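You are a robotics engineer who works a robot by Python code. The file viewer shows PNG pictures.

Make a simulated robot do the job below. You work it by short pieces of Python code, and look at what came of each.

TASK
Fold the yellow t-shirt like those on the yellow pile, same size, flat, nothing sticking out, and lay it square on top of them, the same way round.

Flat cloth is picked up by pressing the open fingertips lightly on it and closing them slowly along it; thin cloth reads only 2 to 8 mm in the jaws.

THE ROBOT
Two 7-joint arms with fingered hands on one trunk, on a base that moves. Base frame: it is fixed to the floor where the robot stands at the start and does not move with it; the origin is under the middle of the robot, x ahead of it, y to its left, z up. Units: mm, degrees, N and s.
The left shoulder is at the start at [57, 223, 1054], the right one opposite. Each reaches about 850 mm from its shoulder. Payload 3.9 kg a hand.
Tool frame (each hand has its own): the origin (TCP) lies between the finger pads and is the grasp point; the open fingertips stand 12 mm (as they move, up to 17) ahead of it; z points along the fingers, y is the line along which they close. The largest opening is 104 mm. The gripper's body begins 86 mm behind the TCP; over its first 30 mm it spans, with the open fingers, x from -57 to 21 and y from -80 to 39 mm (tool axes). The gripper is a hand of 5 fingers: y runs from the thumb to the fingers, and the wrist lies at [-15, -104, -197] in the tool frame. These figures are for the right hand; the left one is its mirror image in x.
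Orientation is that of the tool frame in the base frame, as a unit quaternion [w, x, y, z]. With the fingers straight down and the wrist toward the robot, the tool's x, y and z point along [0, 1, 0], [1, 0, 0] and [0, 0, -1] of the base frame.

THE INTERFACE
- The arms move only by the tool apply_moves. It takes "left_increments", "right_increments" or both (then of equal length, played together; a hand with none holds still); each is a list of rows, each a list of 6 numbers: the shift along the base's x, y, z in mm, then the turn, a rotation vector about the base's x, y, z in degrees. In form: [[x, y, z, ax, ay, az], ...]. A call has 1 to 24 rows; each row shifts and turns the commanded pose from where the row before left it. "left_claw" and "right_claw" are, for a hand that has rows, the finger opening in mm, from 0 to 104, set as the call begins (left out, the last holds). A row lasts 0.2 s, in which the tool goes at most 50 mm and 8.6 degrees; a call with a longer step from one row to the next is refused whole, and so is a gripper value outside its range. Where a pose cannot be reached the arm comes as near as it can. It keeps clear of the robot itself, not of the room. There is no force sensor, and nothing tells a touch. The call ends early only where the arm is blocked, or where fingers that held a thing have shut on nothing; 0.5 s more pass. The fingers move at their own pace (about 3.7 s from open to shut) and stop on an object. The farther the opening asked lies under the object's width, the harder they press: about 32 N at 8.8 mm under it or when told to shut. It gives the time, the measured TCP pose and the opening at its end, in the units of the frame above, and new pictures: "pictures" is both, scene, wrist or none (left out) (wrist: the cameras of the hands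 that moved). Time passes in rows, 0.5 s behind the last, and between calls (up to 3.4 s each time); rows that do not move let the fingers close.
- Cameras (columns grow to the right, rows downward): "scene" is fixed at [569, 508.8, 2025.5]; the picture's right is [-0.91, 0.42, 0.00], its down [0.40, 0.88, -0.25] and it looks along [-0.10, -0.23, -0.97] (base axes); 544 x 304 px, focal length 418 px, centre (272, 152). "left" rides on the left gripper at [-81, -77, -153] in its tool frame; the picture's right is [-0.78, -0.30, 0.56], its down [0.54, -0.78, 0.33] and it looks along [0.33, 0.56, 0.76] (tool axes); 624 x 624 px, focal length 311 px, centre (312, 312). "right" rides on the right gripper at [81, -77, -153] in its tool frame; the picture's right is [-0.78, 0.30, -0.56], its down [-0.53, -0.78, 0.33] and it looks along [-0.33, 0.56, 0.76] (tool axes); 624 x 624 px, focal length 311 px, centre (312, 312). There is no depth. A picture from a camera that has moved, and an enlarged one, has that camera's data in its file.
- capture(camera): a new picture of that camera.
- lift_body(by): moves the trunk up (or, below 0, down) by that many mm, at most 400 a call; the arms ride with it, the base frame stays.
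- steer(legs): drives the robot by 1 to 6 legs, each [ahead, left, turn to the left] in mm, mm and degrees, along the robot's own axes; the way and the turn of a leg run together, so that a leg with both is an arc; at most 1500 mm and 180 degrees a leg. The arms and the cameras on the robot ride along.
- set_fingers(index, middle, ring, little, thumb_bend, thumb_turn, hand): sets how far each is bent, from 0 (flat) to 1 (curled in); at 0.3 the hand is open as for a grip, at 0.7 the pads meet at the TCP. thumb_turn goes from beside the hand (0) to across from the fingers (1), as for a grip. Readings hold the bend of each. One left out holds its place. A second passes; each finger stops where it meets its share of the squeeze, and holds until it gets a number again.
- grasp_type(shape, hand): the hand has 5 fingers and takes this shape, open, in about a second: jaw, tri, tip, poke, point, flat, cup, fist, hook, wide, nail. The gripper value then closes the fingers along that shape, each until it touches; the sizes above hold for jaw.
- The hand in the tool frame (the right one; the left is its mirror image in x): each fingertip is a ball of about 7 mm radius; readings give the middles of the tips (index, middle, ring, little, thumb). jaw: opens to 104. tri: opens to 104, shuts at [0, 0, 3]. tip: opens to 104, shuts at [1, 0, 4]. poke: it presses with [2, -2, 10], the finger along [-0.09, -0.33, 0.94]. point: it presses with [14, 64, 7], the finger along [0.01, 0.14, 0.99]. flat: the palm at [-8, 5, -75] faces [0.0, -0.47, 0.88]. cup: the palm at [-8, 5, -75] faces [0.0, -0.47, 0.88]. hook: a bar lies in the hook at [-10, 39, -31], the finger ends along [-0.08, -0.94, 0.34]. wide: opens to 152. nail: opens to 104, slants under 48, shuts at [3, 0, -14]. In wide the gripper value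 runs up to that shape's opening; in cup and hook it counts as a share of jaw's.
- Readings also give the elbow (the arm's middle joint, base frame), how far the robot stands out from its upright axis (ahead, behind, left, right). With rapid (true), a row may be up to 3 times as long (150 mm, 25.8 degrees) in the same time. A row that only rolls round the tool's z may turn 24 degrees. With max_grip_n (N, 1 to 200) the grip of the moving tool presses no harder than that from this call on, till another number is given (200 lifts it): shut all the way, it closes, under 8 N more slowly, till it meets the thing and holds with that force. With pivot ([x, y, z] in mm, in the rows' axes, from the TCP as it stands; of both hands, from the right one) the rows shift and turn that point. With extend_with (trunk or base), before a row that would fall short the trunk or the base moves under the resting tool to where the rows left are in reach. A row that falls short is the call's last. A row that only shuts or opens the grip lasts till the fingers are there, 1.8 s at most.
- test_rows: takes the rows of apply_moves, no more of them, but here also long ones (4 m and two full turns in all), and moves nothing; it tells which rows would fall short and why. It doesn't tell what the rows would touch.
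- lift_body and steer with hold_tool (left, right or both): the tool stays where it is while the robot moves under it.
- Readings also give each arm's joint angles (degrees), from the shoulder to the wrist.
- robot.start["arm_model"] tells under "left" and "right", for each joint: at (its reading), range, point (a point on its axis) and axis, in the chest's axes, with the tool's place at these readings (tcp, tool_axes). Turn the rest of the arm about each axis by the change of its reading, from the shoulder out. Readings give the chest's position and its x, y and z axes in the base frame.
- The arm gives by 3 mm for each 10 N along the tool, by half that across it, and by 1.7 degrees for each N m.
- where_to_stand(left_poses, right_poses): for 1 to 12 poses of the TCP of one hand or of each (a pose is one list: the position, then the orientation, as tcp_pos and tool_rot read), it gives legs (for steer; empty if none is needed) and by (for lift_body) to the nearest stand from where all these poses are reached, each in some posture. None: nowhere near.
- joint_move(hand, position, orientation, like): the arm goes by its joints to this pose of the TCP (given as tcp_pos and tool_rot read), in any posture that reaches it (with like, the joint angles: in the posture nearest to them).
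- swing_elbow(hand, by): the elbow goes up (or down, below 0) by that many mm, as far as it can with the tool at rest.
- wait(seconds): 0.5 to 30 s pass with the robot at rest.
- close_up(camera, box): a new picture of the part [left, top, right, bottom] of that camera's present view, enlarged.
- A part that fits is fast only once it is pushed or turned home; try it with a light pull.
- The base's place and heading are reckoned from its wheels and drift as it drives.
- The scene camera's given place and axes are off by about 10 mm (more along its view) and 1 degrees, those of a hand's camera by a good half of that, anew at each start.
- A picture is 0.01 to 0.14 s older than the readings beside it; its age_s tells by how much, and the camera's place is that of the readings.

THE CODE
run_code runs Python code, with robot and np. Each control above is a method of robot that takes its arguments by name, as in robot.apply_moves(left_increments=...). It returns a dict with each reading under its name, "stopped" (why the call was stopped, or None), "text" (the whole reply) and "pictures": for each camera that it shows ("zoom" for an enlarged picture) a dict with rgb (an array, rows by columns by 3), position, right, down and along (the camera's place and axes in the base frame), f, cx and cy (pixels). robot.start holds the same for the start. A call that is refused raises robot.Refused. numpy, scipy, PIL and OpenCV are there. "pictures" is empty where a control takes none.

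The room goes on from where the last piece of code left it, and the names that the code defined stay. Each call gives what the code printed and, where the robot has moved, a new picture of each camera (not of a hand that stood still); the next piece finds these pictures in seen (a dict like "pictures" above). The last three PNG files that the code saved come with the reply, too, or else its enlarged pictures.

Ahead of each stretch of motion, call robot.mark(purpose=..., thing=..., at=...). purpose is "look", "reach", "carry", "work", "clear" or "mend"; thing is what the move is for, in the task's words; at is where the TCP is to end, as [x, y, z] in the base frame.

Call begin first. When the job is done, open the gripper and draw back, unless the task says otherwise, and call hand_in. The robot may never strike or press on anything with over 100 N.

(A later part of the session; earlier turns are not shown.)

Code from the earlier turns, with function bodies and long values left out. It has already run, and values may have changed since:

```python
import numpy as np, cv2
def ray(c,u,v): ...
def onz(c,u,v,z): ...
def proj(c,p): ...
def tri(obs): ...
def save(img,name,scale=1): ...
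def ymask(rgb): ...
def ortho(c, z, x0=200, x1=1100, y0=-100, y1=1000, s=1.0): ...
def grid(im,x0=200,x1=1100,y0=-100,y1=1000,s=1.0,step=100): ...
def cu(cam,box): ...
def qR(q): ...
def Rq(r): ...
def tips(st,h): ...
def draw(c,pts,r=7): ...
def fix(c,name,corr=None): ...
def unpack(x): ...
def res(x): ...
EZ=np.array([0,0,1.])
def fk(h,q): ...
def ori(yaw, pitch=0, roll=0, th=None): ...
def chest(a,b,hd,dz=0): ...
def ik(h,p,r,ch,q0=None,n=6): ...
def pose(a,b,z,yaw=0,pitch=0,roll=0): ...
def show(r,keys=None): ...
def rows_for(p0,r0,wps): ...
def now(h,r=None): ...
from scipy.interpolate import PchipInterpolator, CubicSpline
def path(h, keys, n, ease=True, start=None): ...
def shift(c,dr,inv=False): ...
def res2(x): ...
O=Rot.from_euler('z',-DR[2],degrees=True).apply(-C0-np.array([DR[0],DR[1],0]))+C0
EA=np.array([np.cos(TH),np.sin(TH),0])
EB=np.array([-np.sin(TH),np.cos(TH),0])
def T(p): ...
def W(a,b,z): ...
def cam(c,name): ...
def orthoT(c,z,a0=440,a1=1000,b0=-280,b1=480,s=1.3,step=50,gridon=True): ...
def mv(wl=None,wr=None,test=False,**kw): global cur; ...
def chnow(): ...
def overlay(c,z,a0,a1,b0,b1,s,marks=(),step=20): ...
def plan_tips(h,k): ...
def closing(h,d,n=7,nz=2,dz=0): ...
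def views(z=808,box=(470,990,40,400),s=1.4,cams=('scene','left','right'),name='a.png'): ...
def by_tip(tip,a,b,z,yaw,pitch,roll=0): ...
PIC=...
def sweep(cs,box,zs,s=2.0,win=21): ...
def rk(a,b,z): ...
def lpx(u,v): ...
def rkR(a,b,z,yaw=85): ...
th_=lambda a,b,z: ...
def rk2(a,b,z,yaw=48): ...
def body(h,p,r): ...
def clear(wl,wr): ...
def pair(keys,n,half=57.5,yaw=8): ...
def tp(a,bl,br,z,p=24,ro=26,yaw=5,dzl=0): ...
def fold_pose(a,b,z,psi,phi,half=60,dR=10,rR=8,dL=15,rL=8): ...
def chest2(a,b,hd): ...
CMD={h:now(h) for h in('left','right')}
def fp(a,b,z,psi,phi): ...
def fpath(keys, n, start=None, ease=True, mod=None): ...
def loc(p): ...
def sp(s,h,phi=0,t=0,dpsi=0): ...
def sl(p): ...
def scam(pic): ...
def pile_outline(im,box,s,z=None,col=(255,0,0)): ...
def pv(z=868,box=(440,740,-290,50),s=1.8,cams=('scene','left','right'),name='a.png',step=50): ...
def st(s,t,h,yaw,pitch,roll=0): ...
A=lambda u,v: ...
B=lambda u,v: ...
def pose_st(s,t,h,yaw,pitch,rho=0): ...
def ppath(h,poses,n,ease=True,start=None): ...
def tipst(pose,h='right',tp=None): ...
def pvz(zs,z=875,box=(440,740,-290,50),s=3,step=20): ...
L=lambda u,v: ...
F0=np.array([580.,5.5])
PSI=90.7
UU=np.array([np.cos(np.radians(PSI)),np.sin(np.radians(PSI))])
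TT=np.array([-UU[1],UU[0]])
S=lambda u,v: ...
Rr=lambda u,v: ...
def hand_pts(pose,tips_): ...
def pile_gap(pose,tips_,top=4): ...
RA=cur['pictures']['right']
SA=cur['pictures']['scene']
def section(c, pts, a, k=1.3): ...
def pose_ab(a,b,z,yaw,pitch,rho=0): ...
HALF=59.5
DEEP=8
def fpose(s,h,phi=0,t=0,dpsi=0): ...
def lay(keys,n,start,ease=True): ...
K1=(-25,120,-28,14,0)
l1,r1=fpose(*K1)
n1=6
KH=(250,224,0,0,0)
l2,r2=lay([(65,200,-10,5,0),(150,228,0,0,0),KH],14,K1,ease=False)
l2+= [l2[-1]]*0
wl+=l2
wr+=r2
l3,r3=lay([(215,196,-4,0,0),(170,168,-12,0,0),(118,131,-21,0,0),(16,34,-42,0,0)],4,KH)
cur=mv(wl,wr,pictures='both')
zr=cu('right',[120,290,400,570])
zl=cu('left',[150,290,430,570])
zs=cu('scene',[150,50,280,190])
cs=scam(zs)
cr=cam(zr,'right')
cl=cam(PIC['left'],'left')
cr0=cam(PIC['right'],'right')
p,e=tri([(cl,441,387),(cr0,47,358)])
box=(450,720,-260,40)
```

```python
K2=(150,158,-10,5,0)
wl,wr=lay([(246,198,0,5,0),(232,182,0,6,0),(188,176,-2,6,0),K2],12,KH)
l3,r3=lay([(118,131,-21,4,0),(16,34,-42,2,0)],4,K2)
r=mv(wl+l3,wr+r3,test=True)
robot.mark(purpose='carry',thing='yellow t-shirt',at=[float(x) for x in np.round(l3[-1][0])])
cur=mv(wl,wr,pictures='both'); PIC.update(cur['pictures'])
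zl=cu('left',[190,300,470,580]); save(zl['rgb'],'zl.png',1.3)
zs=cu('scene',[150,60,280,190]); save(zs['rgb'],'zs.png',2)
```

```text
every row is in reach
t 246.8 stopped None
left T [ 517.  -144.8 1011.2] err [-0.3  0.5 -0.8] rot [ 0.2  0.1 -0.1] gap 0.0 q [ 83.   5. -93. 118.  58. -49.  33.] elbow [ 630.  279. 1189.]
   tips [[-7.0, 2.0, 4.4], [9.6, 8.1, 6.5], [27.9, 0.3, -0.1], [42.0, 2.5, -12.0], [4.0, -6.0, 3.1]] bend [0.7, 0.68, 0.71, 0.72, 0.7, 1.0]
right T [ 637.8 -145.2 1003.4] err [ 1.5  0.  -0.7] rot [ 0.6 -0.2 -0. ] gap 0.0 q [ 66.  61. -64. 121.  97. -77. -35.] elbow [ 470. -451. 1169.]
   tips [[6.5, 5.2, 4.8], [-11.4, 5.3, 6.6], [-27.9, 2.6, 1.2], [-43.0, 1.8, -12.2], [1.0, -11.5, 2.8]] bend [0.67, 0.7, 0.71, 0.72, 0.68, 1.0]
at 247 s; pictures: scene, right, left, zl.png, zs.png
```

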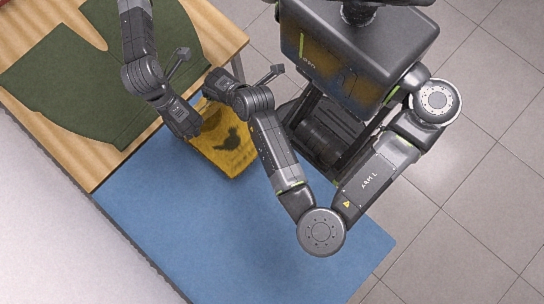

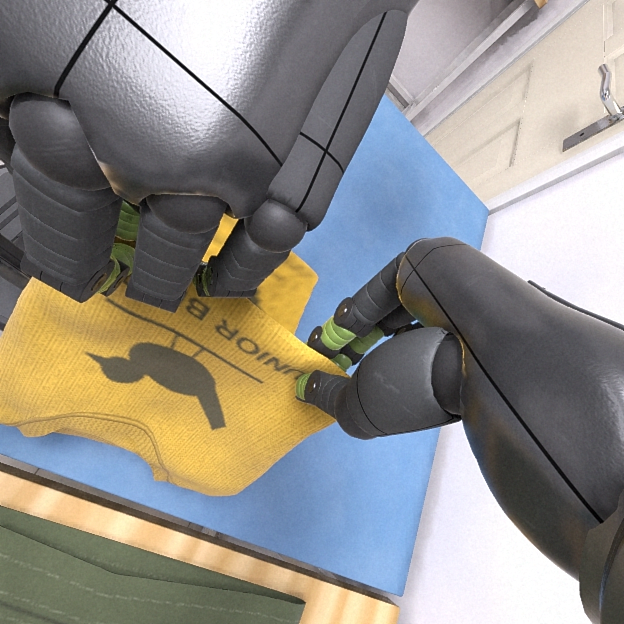

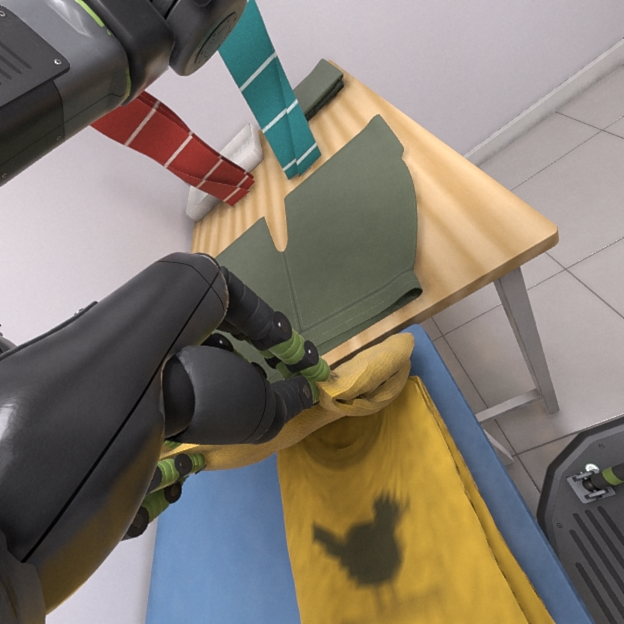

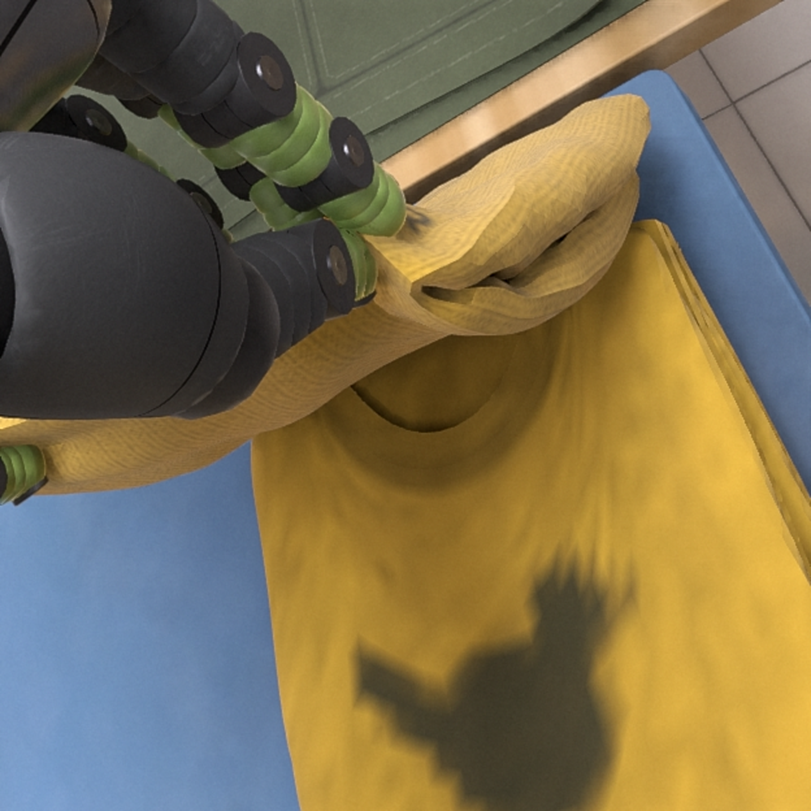

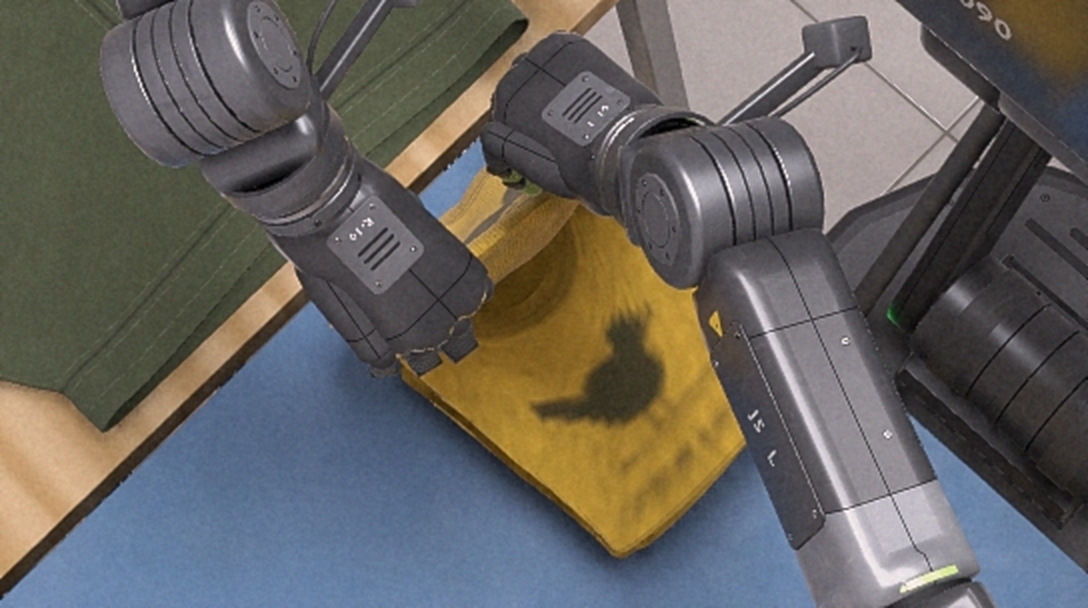

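```python
K3=(50,62,-35,3,0)
wl,wr=lay([(116,130,-20,4,0),(80,94,-28,3,0),K3],9,K2)
cur=mv(wl,wr,pictures='both'); PIC.update(cur['pictures'])
pv(z=880)
zs=cu('scene',[165,80,265,185]); save(zs['rgb'],'zs.png',2)
```

```text
t 249.9 stopped None
left T [518.5 -43.  915.3] err [ 0.4  2.2 -0.7] rot [-0.1  0.3 -0.2] gap 0.0 q [  57.   37. -101.  124.   30.  -10.   20.] elbow [ 531.  453. 1079.]
   tips [[-7.1, 1.0, 3.8], [9.6, 8.1, 6.5], [27.9, 0.3, -0.1], [42.0, 2.5, -12.0], [4.0, -6.0, 3.1]] bend [0.71, 0.68, 0.71, 0.72, 0.7, 1.0]
right T [638.  -47.3 909.1] err [ 0.8  1.1 -0.3] rot [ 0.4 -0.1  0. ] gap 0.0 q [ 67.  29. -82. 111.  70. -91. -11.] elbow [ 580. -316. 1121.]
   tips [[6.5, 5.2, 4.8], [-11.5, 5.0, 5.0], [-28.3, 0.7, 0.7], [-43.0, 1.8, -12.2], [1.3, -10.5, 2.9]] bend [0.67, 0.7, 0.71, 0.72, 0.68, 1.0]
at 251 s; pictures: scene, right, left, a.png, zs.png
```

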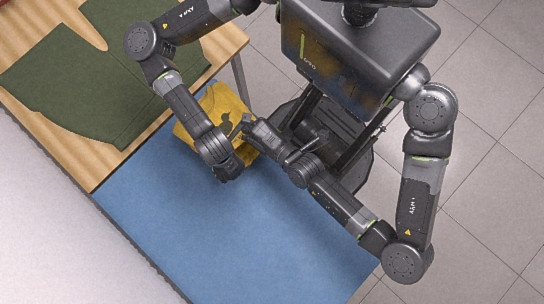

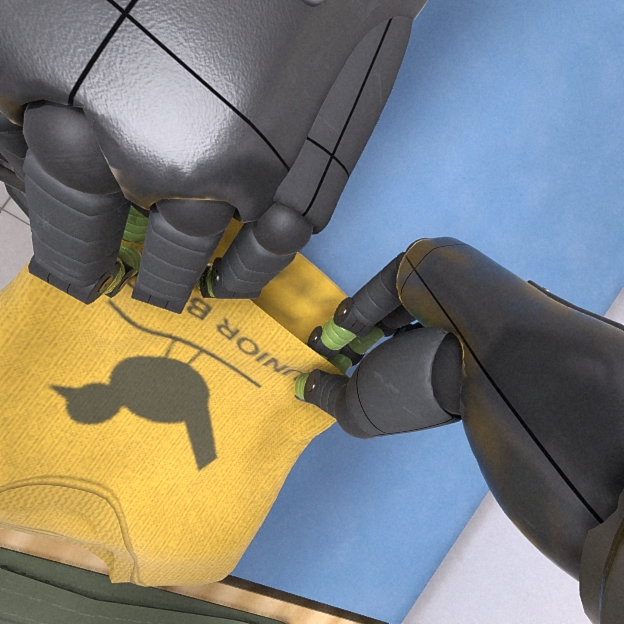

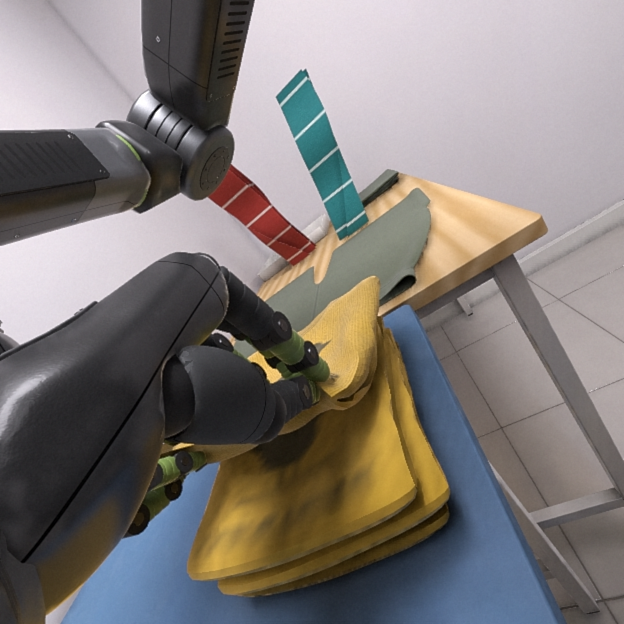

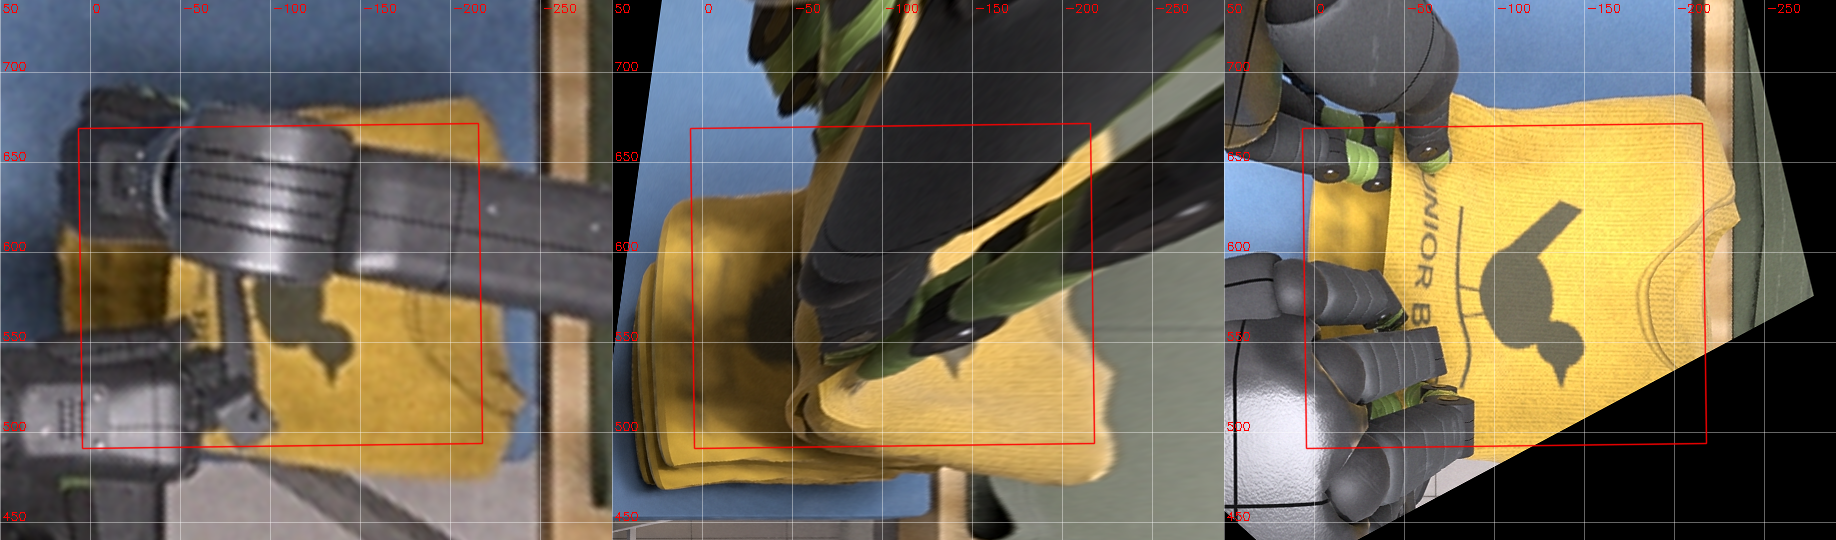

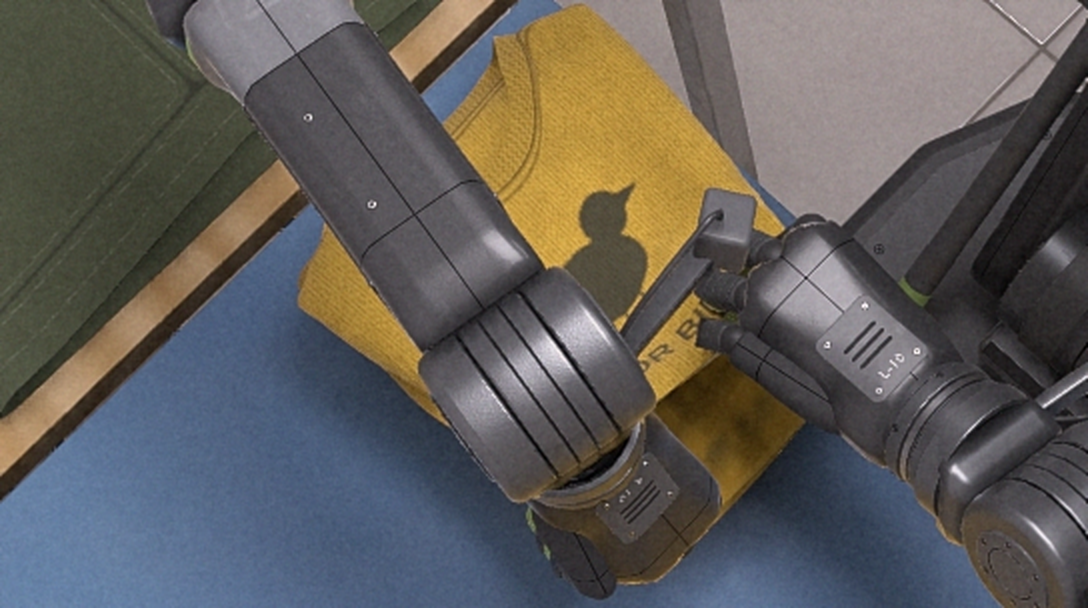

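```python
box=(430,690,-220,100)
ca=cam(RA,'right')
save(np.hstack([pile_outline(orthoT(c,868,*box,3,20),box,3) for c in (scam(SA),ca)]),'a.png')
zl=cu('left',[300,265,420,415]); save(zl['rgb'],'zl.png',1.3)
zr=cu('right',[60,440,300,620]); save(zr['rgb'],'zr.png',1.3)
```

```text
at 256 s; pictures: a.png, zl.png, zr.png
```

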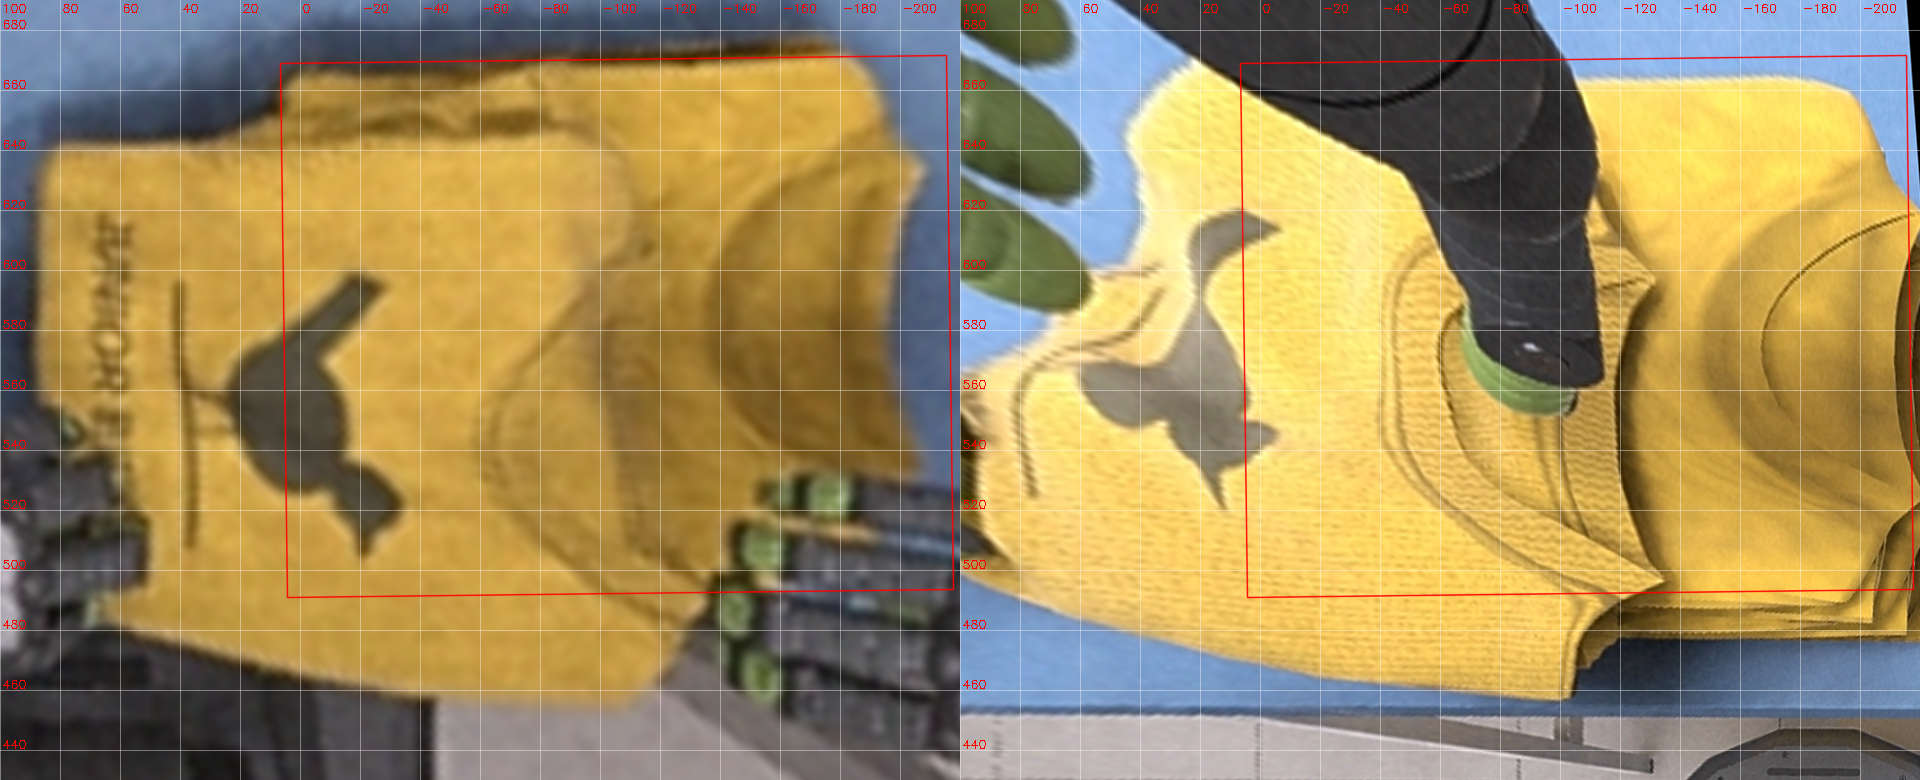

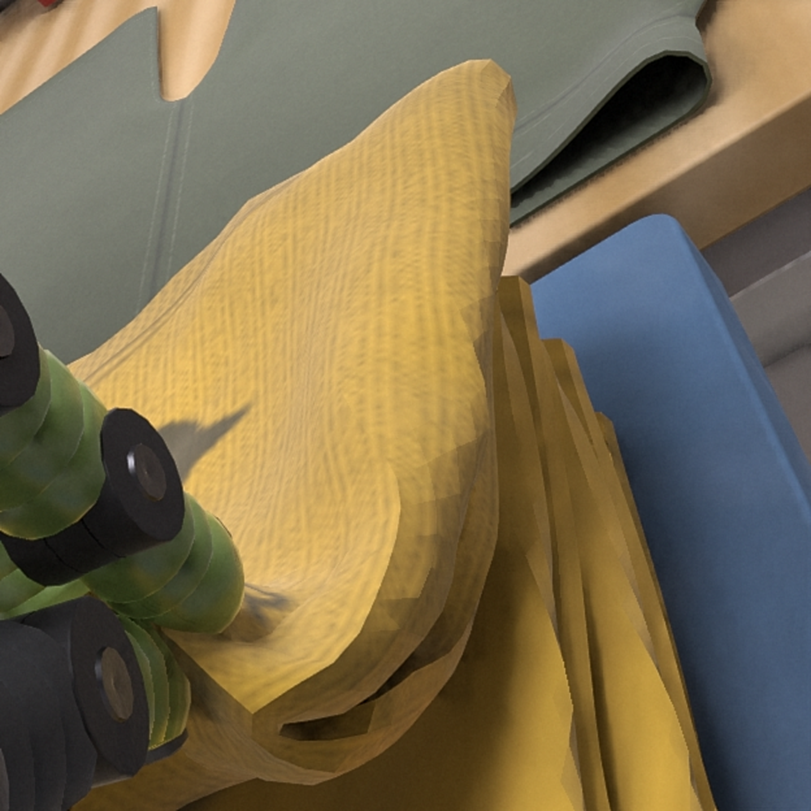

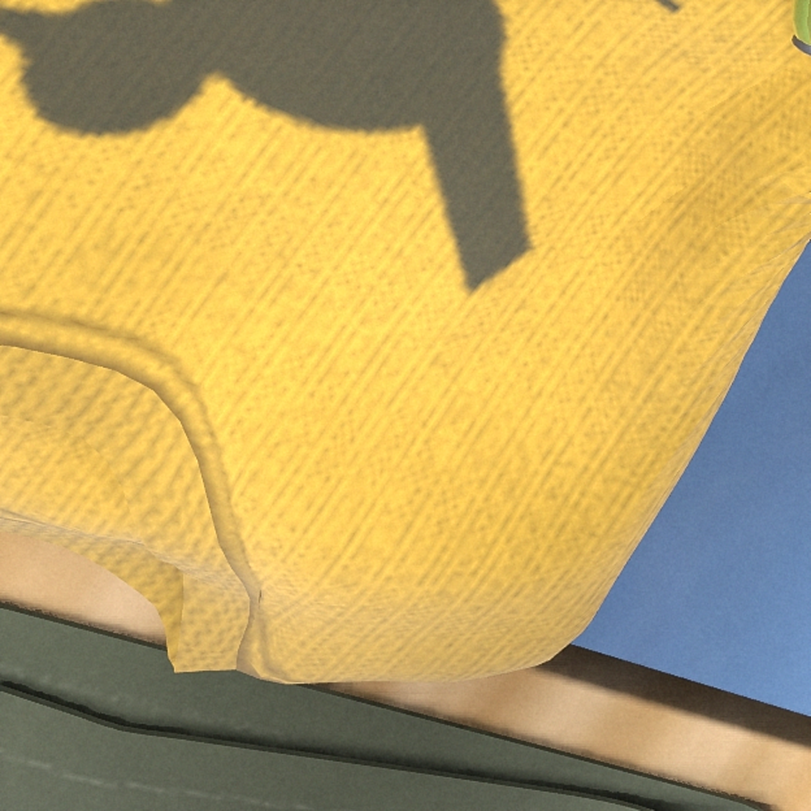

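```python
old=PIC['scene']
for n in ('scene','left','right'): PIC.update(robot.capture(camera=n)['pictures'])
pv(z=880)
zs=cu('scene',[160,72,260,177]); save(zs['rgb'],'zs.png',2)
```

```text
at 261 s; pictures: a.png, zs.png
```

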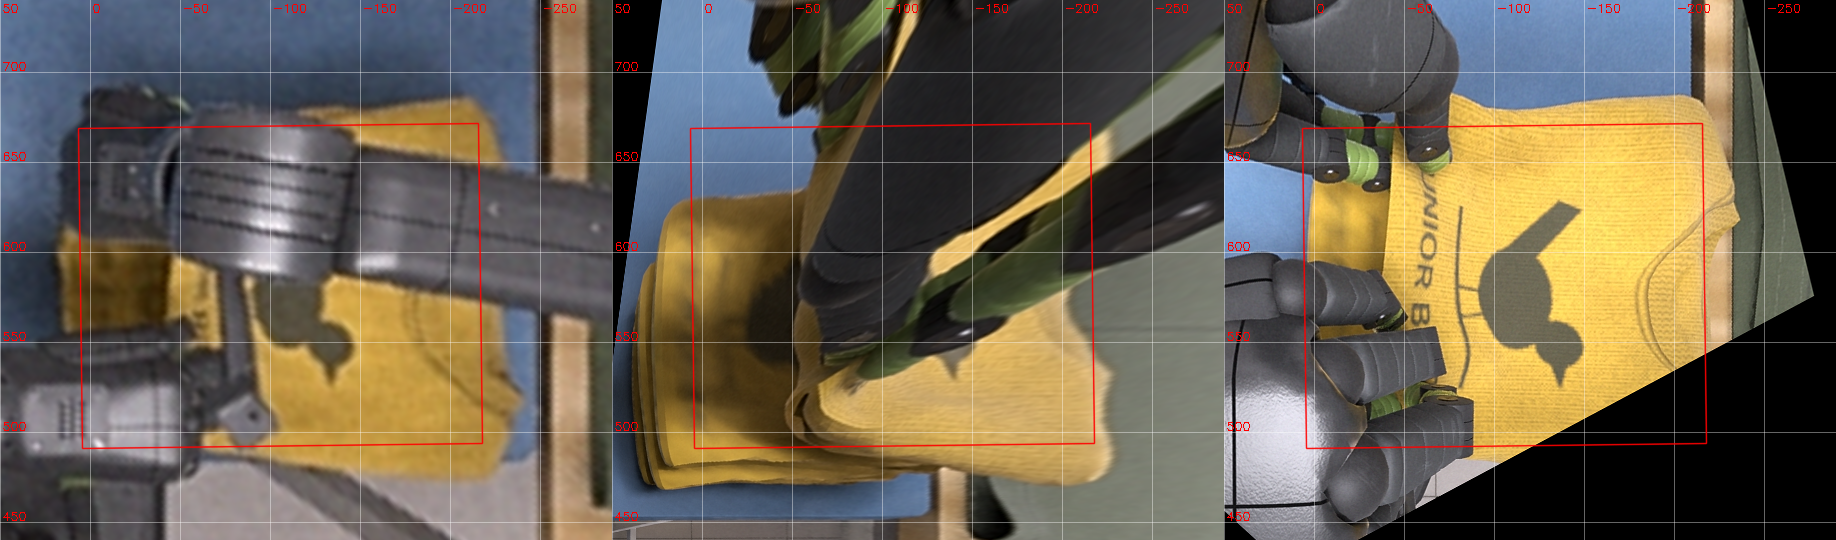

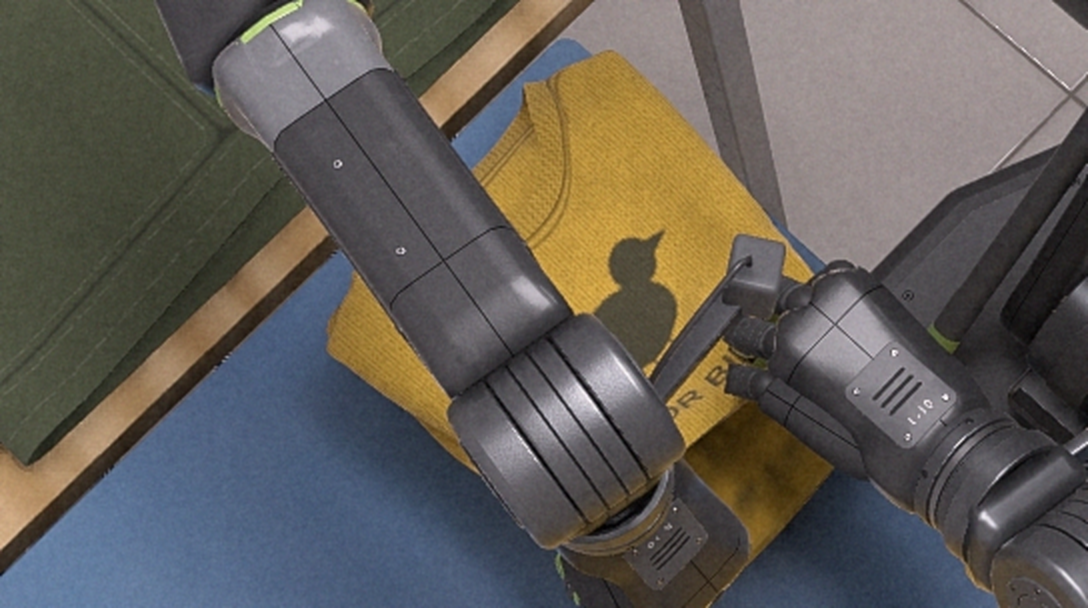

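```python
K4=(25,37,-42,2,0)
wl,wr=lay([K4],5,K3)
r=mv(wl,wr,test=True)
cur=mv(wl,wr,pictures='both'); PIC.update(cur['pictures'])
pv(z=880)
zs=cu('scene',[160,78,260,183]); save(zs['rgb'],'zs.png',2)
```

```text
every row is in reach
t 267.2 stopped None
left T [519.  -18.5 890.2] err [ 0.2  1.7 -0.8] rot [0.1 0.3 0. ] gap 0.0 q [  52.   42. -103.  118.   27.    6.   17.] elbow [ 504.  475. 1070.]
   tips [[-7.1, 1.0, 3.8], [9.6, 8.1, 6.5], [27.9, 0.3, -0.1], [42.0, 2.5, -12.0], [4.0, -6.0, 3.1]] bend [0.71, 0.68, 0.71, 0.72, 0.7, 1.0]
right T [638.5 -23.4 885.1] err [0.7 0.8 0. ] rot [ 0.1  0.1 -0.1] gap 0.0 q [ 67.  20. -87. 103.  67. -95.  -8.] elbow [ 595. -268. 1110.]
   tips [[5.6, 4.7, 4.9], [-12.2, 4.8, 4.8], [-28.2, -0.5, 1.8], [-43.0, 1.8, -12.2], [1.3, -10.5, 2.9]] bend [0.67, 0.7, 0.71, 0.72, 0.68, 1.0]
at 267 s; pictures: scene, right, left, a.png, zs.png
```

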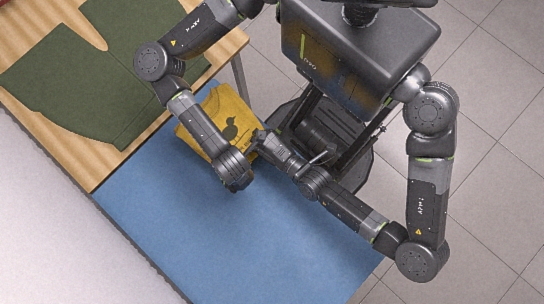

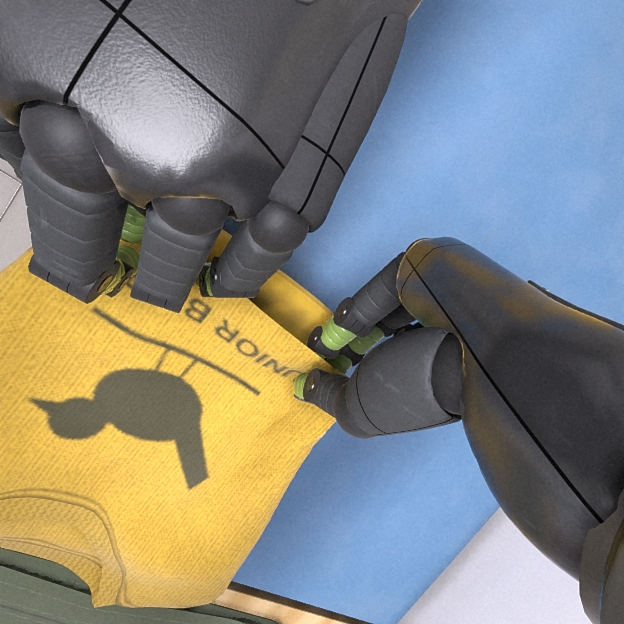

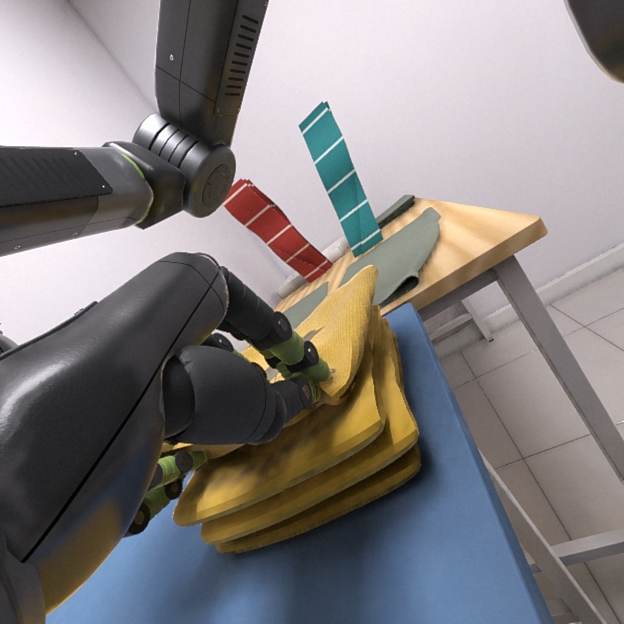

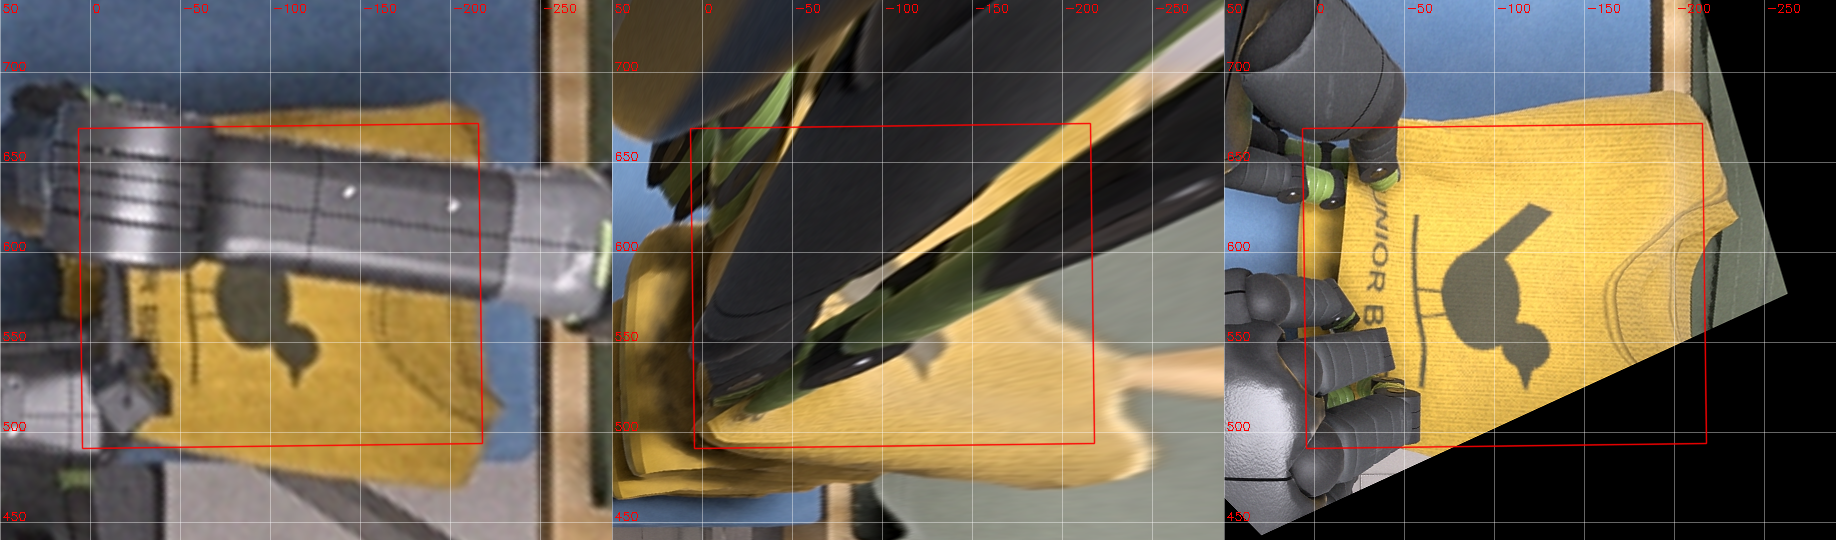

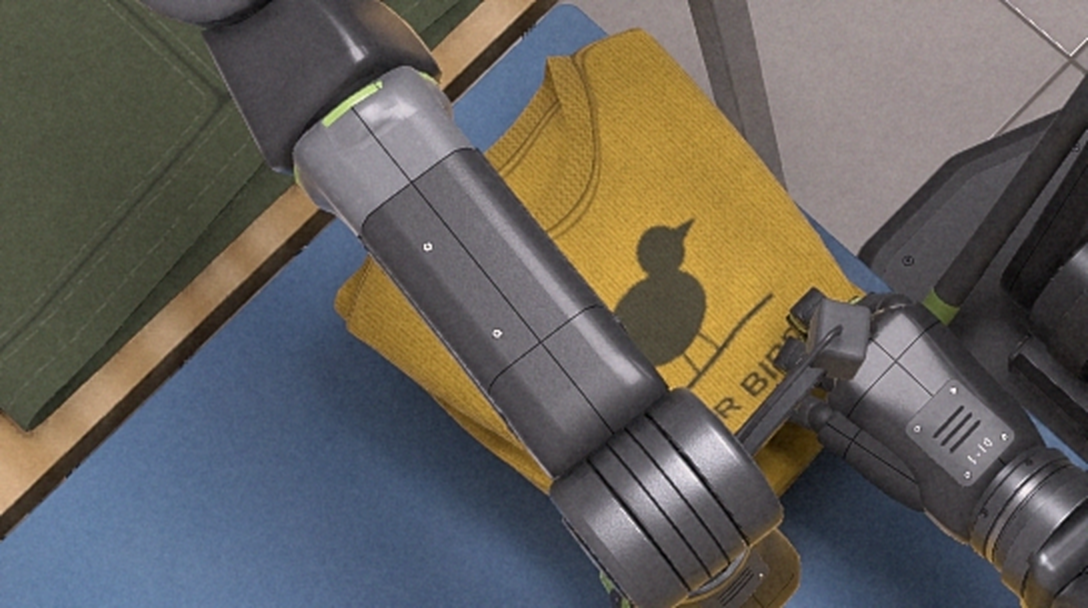

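```python
s0,t0,h0=sl(CMD['right'][0]); print(s0,t0,h0)
w1=ppath('right',[pose_st(s0-10,t0,h0+12,PSI,-42),pose_st(s0-26,t0-2,h0+20,PSI,-42)],6)
w2=ppath('right',[pose_st(0,-66,85,91,-33),pose_st(80,-72,125,91,-10),pose_st(215,-82,110,90,24),pose_st(268,-86,38,90,45)],18,start=w1[-1])
wR=w1+w2
print(clear([CMD['left']]*len(wR),wR))
rows=np.array(rows_for(*CMD['right'],wR)); print(np.round(np.linalg.norm(rows[:,:3],axis=1)),np.round(np.linalg.norm(rows[:,3:],axis=1),1))
r=mv(None,wR,test=True)
robot.mark(purpose='reach',thing='far shoulder of the yellow t-shirt',at=[float(x) for x in np.round(wR[-1][0])])
if 'every row' in r['text']:
    cur=mv(None,wR[:19],right_claw=40,pictures='both'); RA=cur['pictures']['right']; SA=cur['pictures']['scene']
    cur=mv(None,wR[19:],pictures='both'); PIC.update(cur['pictures'])
    save(RA['rgb'],'ra.png',1.3)
    zs=cu('scene',[160,78,270,188]); save(pvz(zs,z=882,box=(440,720,-260,40),s=3),'a.png')
    zr=cu('right',[60,230,380,550]); save(zr['rgb'],'zr.png',1.6)
```

```text
30.4 -57.5 31.1
[ 36.  35.  36.  38.  40.  40.  45.  50.  51.  54.  59.  62.  69.  82.
  99. 120. 141. 159. 174. 185. 194. 202. 209. 214.]
[ 4.  6.  7.  7.  6.  4. 13. 14. 12. 16. 23. 27. 25. 24. 26. 27. 25. 22.
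 18. 18. 19. 19. 17. 13.] [0.  0.  0.  0.  0.  0.  2.9 3.6 4.2 4.8 5.2 5.6 5.9 6.  6.1 6.1 6.  5.8
 5.5 4.9 4.5 4.  3.4 2.7]
every row is in reach
t 272.2 stopped None
right T [ 665.7 -213.3  961.8] err [ 0.6  0.3 -0.3] rot [ 0.2 -0.3 -0.1] gap 40.2 q [ 36.  70. -46.  95. 136. -69. -87.] elbow [ 391. -476. 1139.]
   tips [[6.3, 27.0, 4.2], [-10.4, 27.1, 3.8], [-28.0, 28.0, 0.2], [-42.5, 29.3, -12.0], [-0.1, -28.2, 3.3]] bend [0.54, 0.54, 0.54, 0.54, 0.54, 1.0]
t 274.3 stopped None
right T [ 670.1 -261.   892. ] err [0.9 0.5 0. ] rot [-0.1 -0.  -0.2] gap 40.2 q [  26.   57.  -39.   64.  147.  -90. -110.] elbow [ 404. -441. 1069.]
   tips [[6.3, 27.0, 4.2], [-10.4, 27.1, 3.8], [-28.0, 28.0, 0.2], [-42.5, 29.3, -12.0], [-0.1, -28.2, 3.3]] bend [0.54, 0.54, 0.54, 0.54, 0.54, 1.0]
at 274 s; pictures: scene, right, ra.png, a.png, zr.png
```

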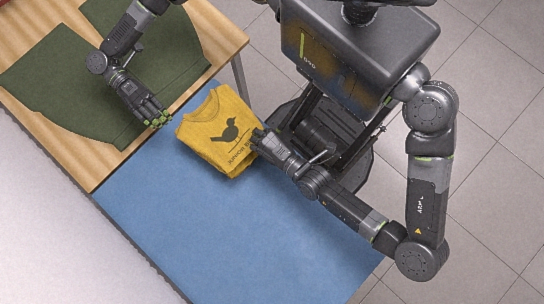

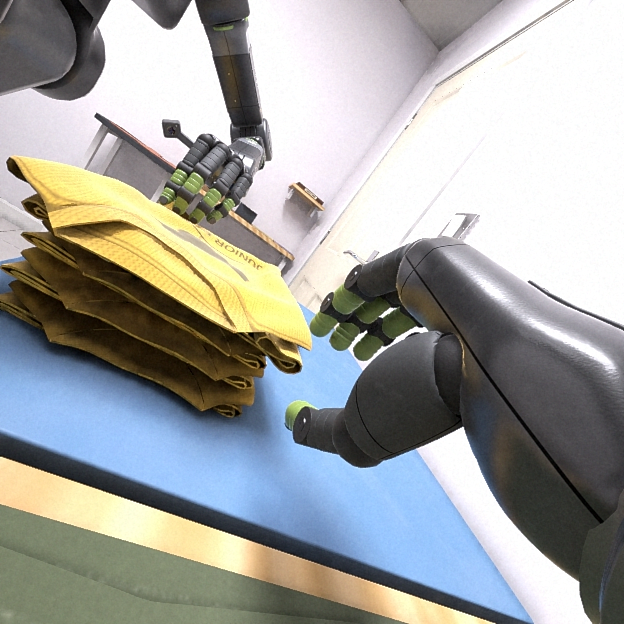

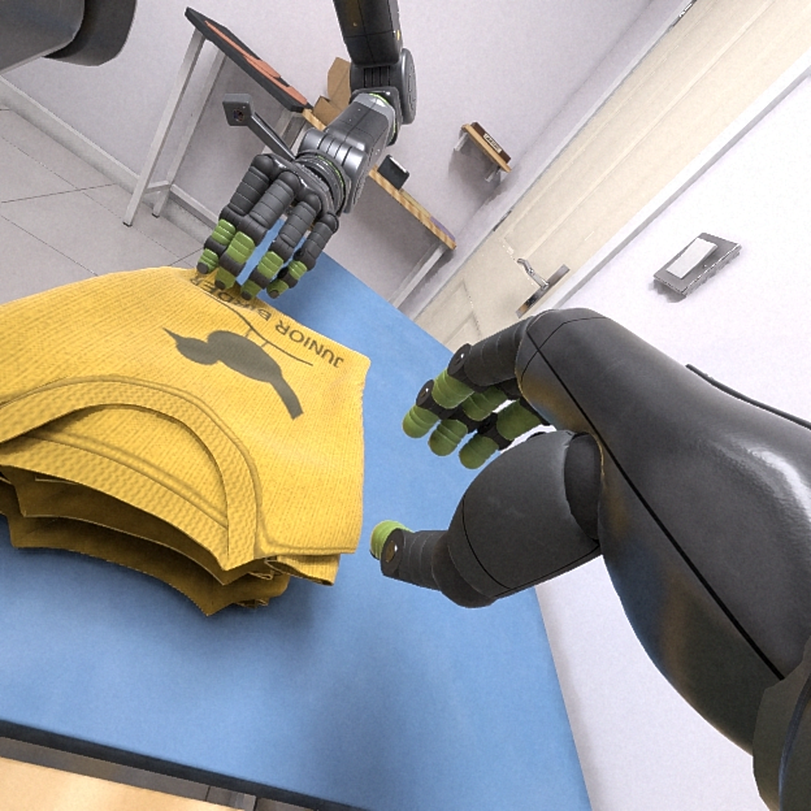

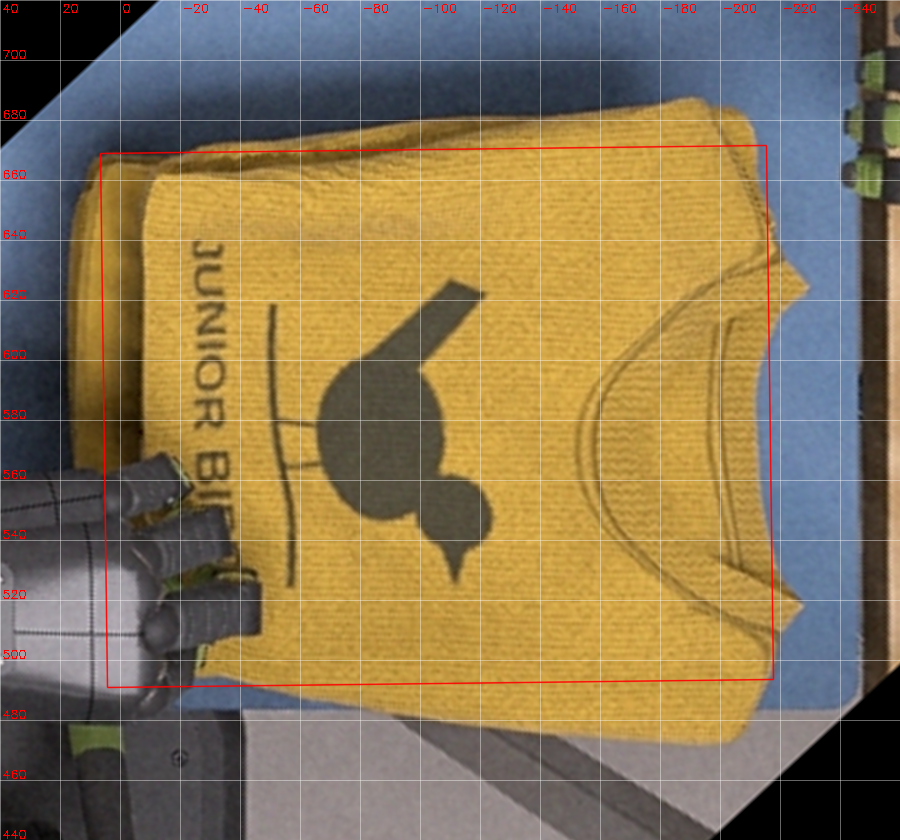

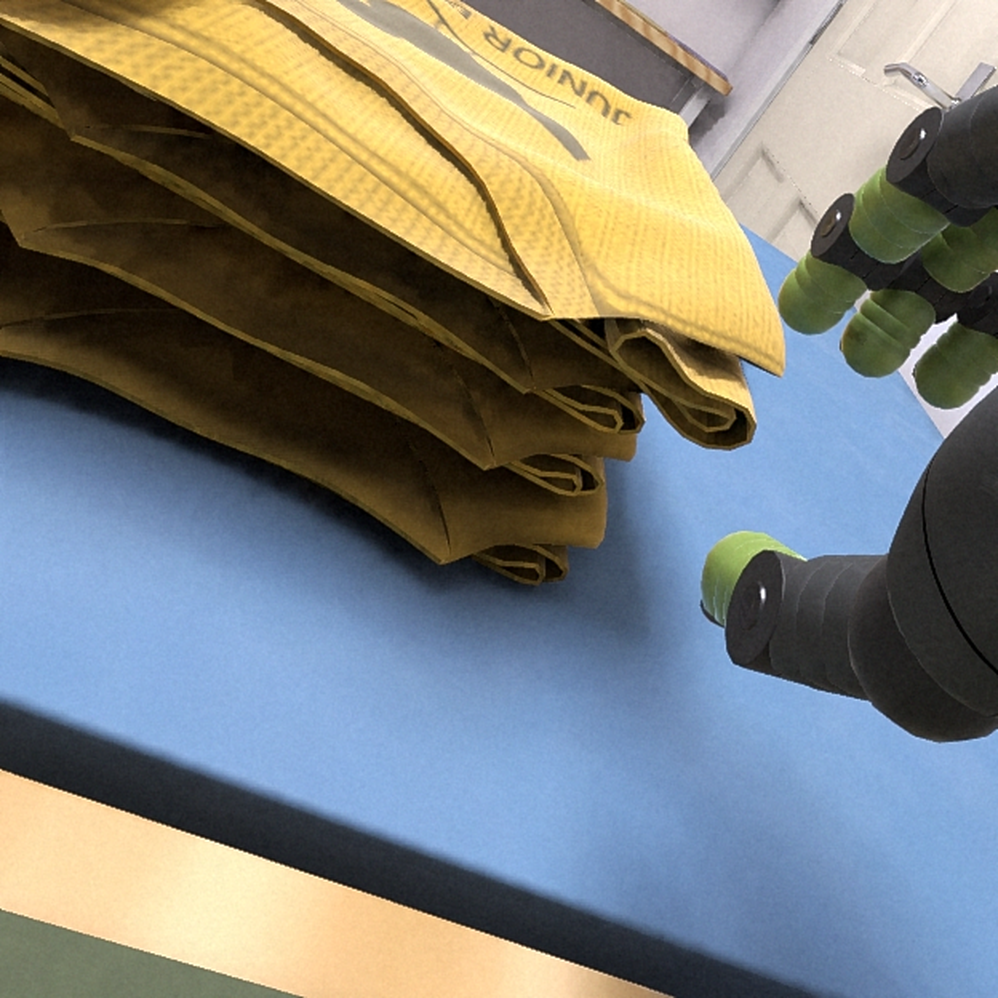

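```python
def endview(c,s_=205,t0=125,t1=-125,h0=-60,h1=70,k=6,gain=1.0):
    ts=t0+(t1-t0)*(np.arange(int(abs(t1-t0)*k))+.5)/int(abs(t1-t0)*k); hs=h1-(np.arange(int((h1-h0)*k))+.5)/k
    Tt,H=np.meshgrid(ts,hs); ab=F0-s_*UU+Tt[...,None]*TT
    q=O+ab[...,0:1]*EA+ab[...,1:2]*EB+(854+H)[...,None]*EZ-c['position']; w=q@c['along']
    u=c['cx']+c['f']*(q@c['right'])/w; v=c['cy']+c['f']*(q@c['down'])/w
    im=cv2.remap(c['rgb'].astype(np.uint8),(u-.5).astype(np.float32),(v-.5).astype(np.float32),cv2.INTER_CUBIC)
    im=np.ascontiguousarray((255*(im/255.)**gain).astype(np.uint8))
    for t in range(-120,121,20):
        x=int((t-t0)/(t1-t0)*im.shape[1]); cv2.line(im,(x,0),(x,12),(255,0,0),1); cv2.putText(im,str(t),(x+2,22),0,.45,(255,0,0))
    for h in range(-60,71,10):
        y=int((h1-h)*k); cv2.line(im,(0,y),(12,y),(255,0,0),1); cv2.putText(im,str(h),(14,y+4),0,.45,(255,0,0))
    for t in (-89,89):
        x=int((t-t0)/(t1-t0)*im.shape[1]); cv2.line(im,(x,30),(x,im.shape[0]),(255,60,60),1)
    return im
zr=cu('right',[0,120,330,450]); c=cam(zr,'right')
save(endview(c,208,gain=.7),'a.png')
z1=cu('right',[0,140,130,270]); save(z1['rgb'],'z1.png',1.3)
z2=cu('right',[205,285,325,405]); save((255*(z2['rgb']/255.)**.7).astype(np.uint8),'z2.png',1.3)
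print(sl(c['position']))
```

```text
[424.2  -3.4  88.3]
at 274 s; pictures: a.png, z1.png, z2.png
```

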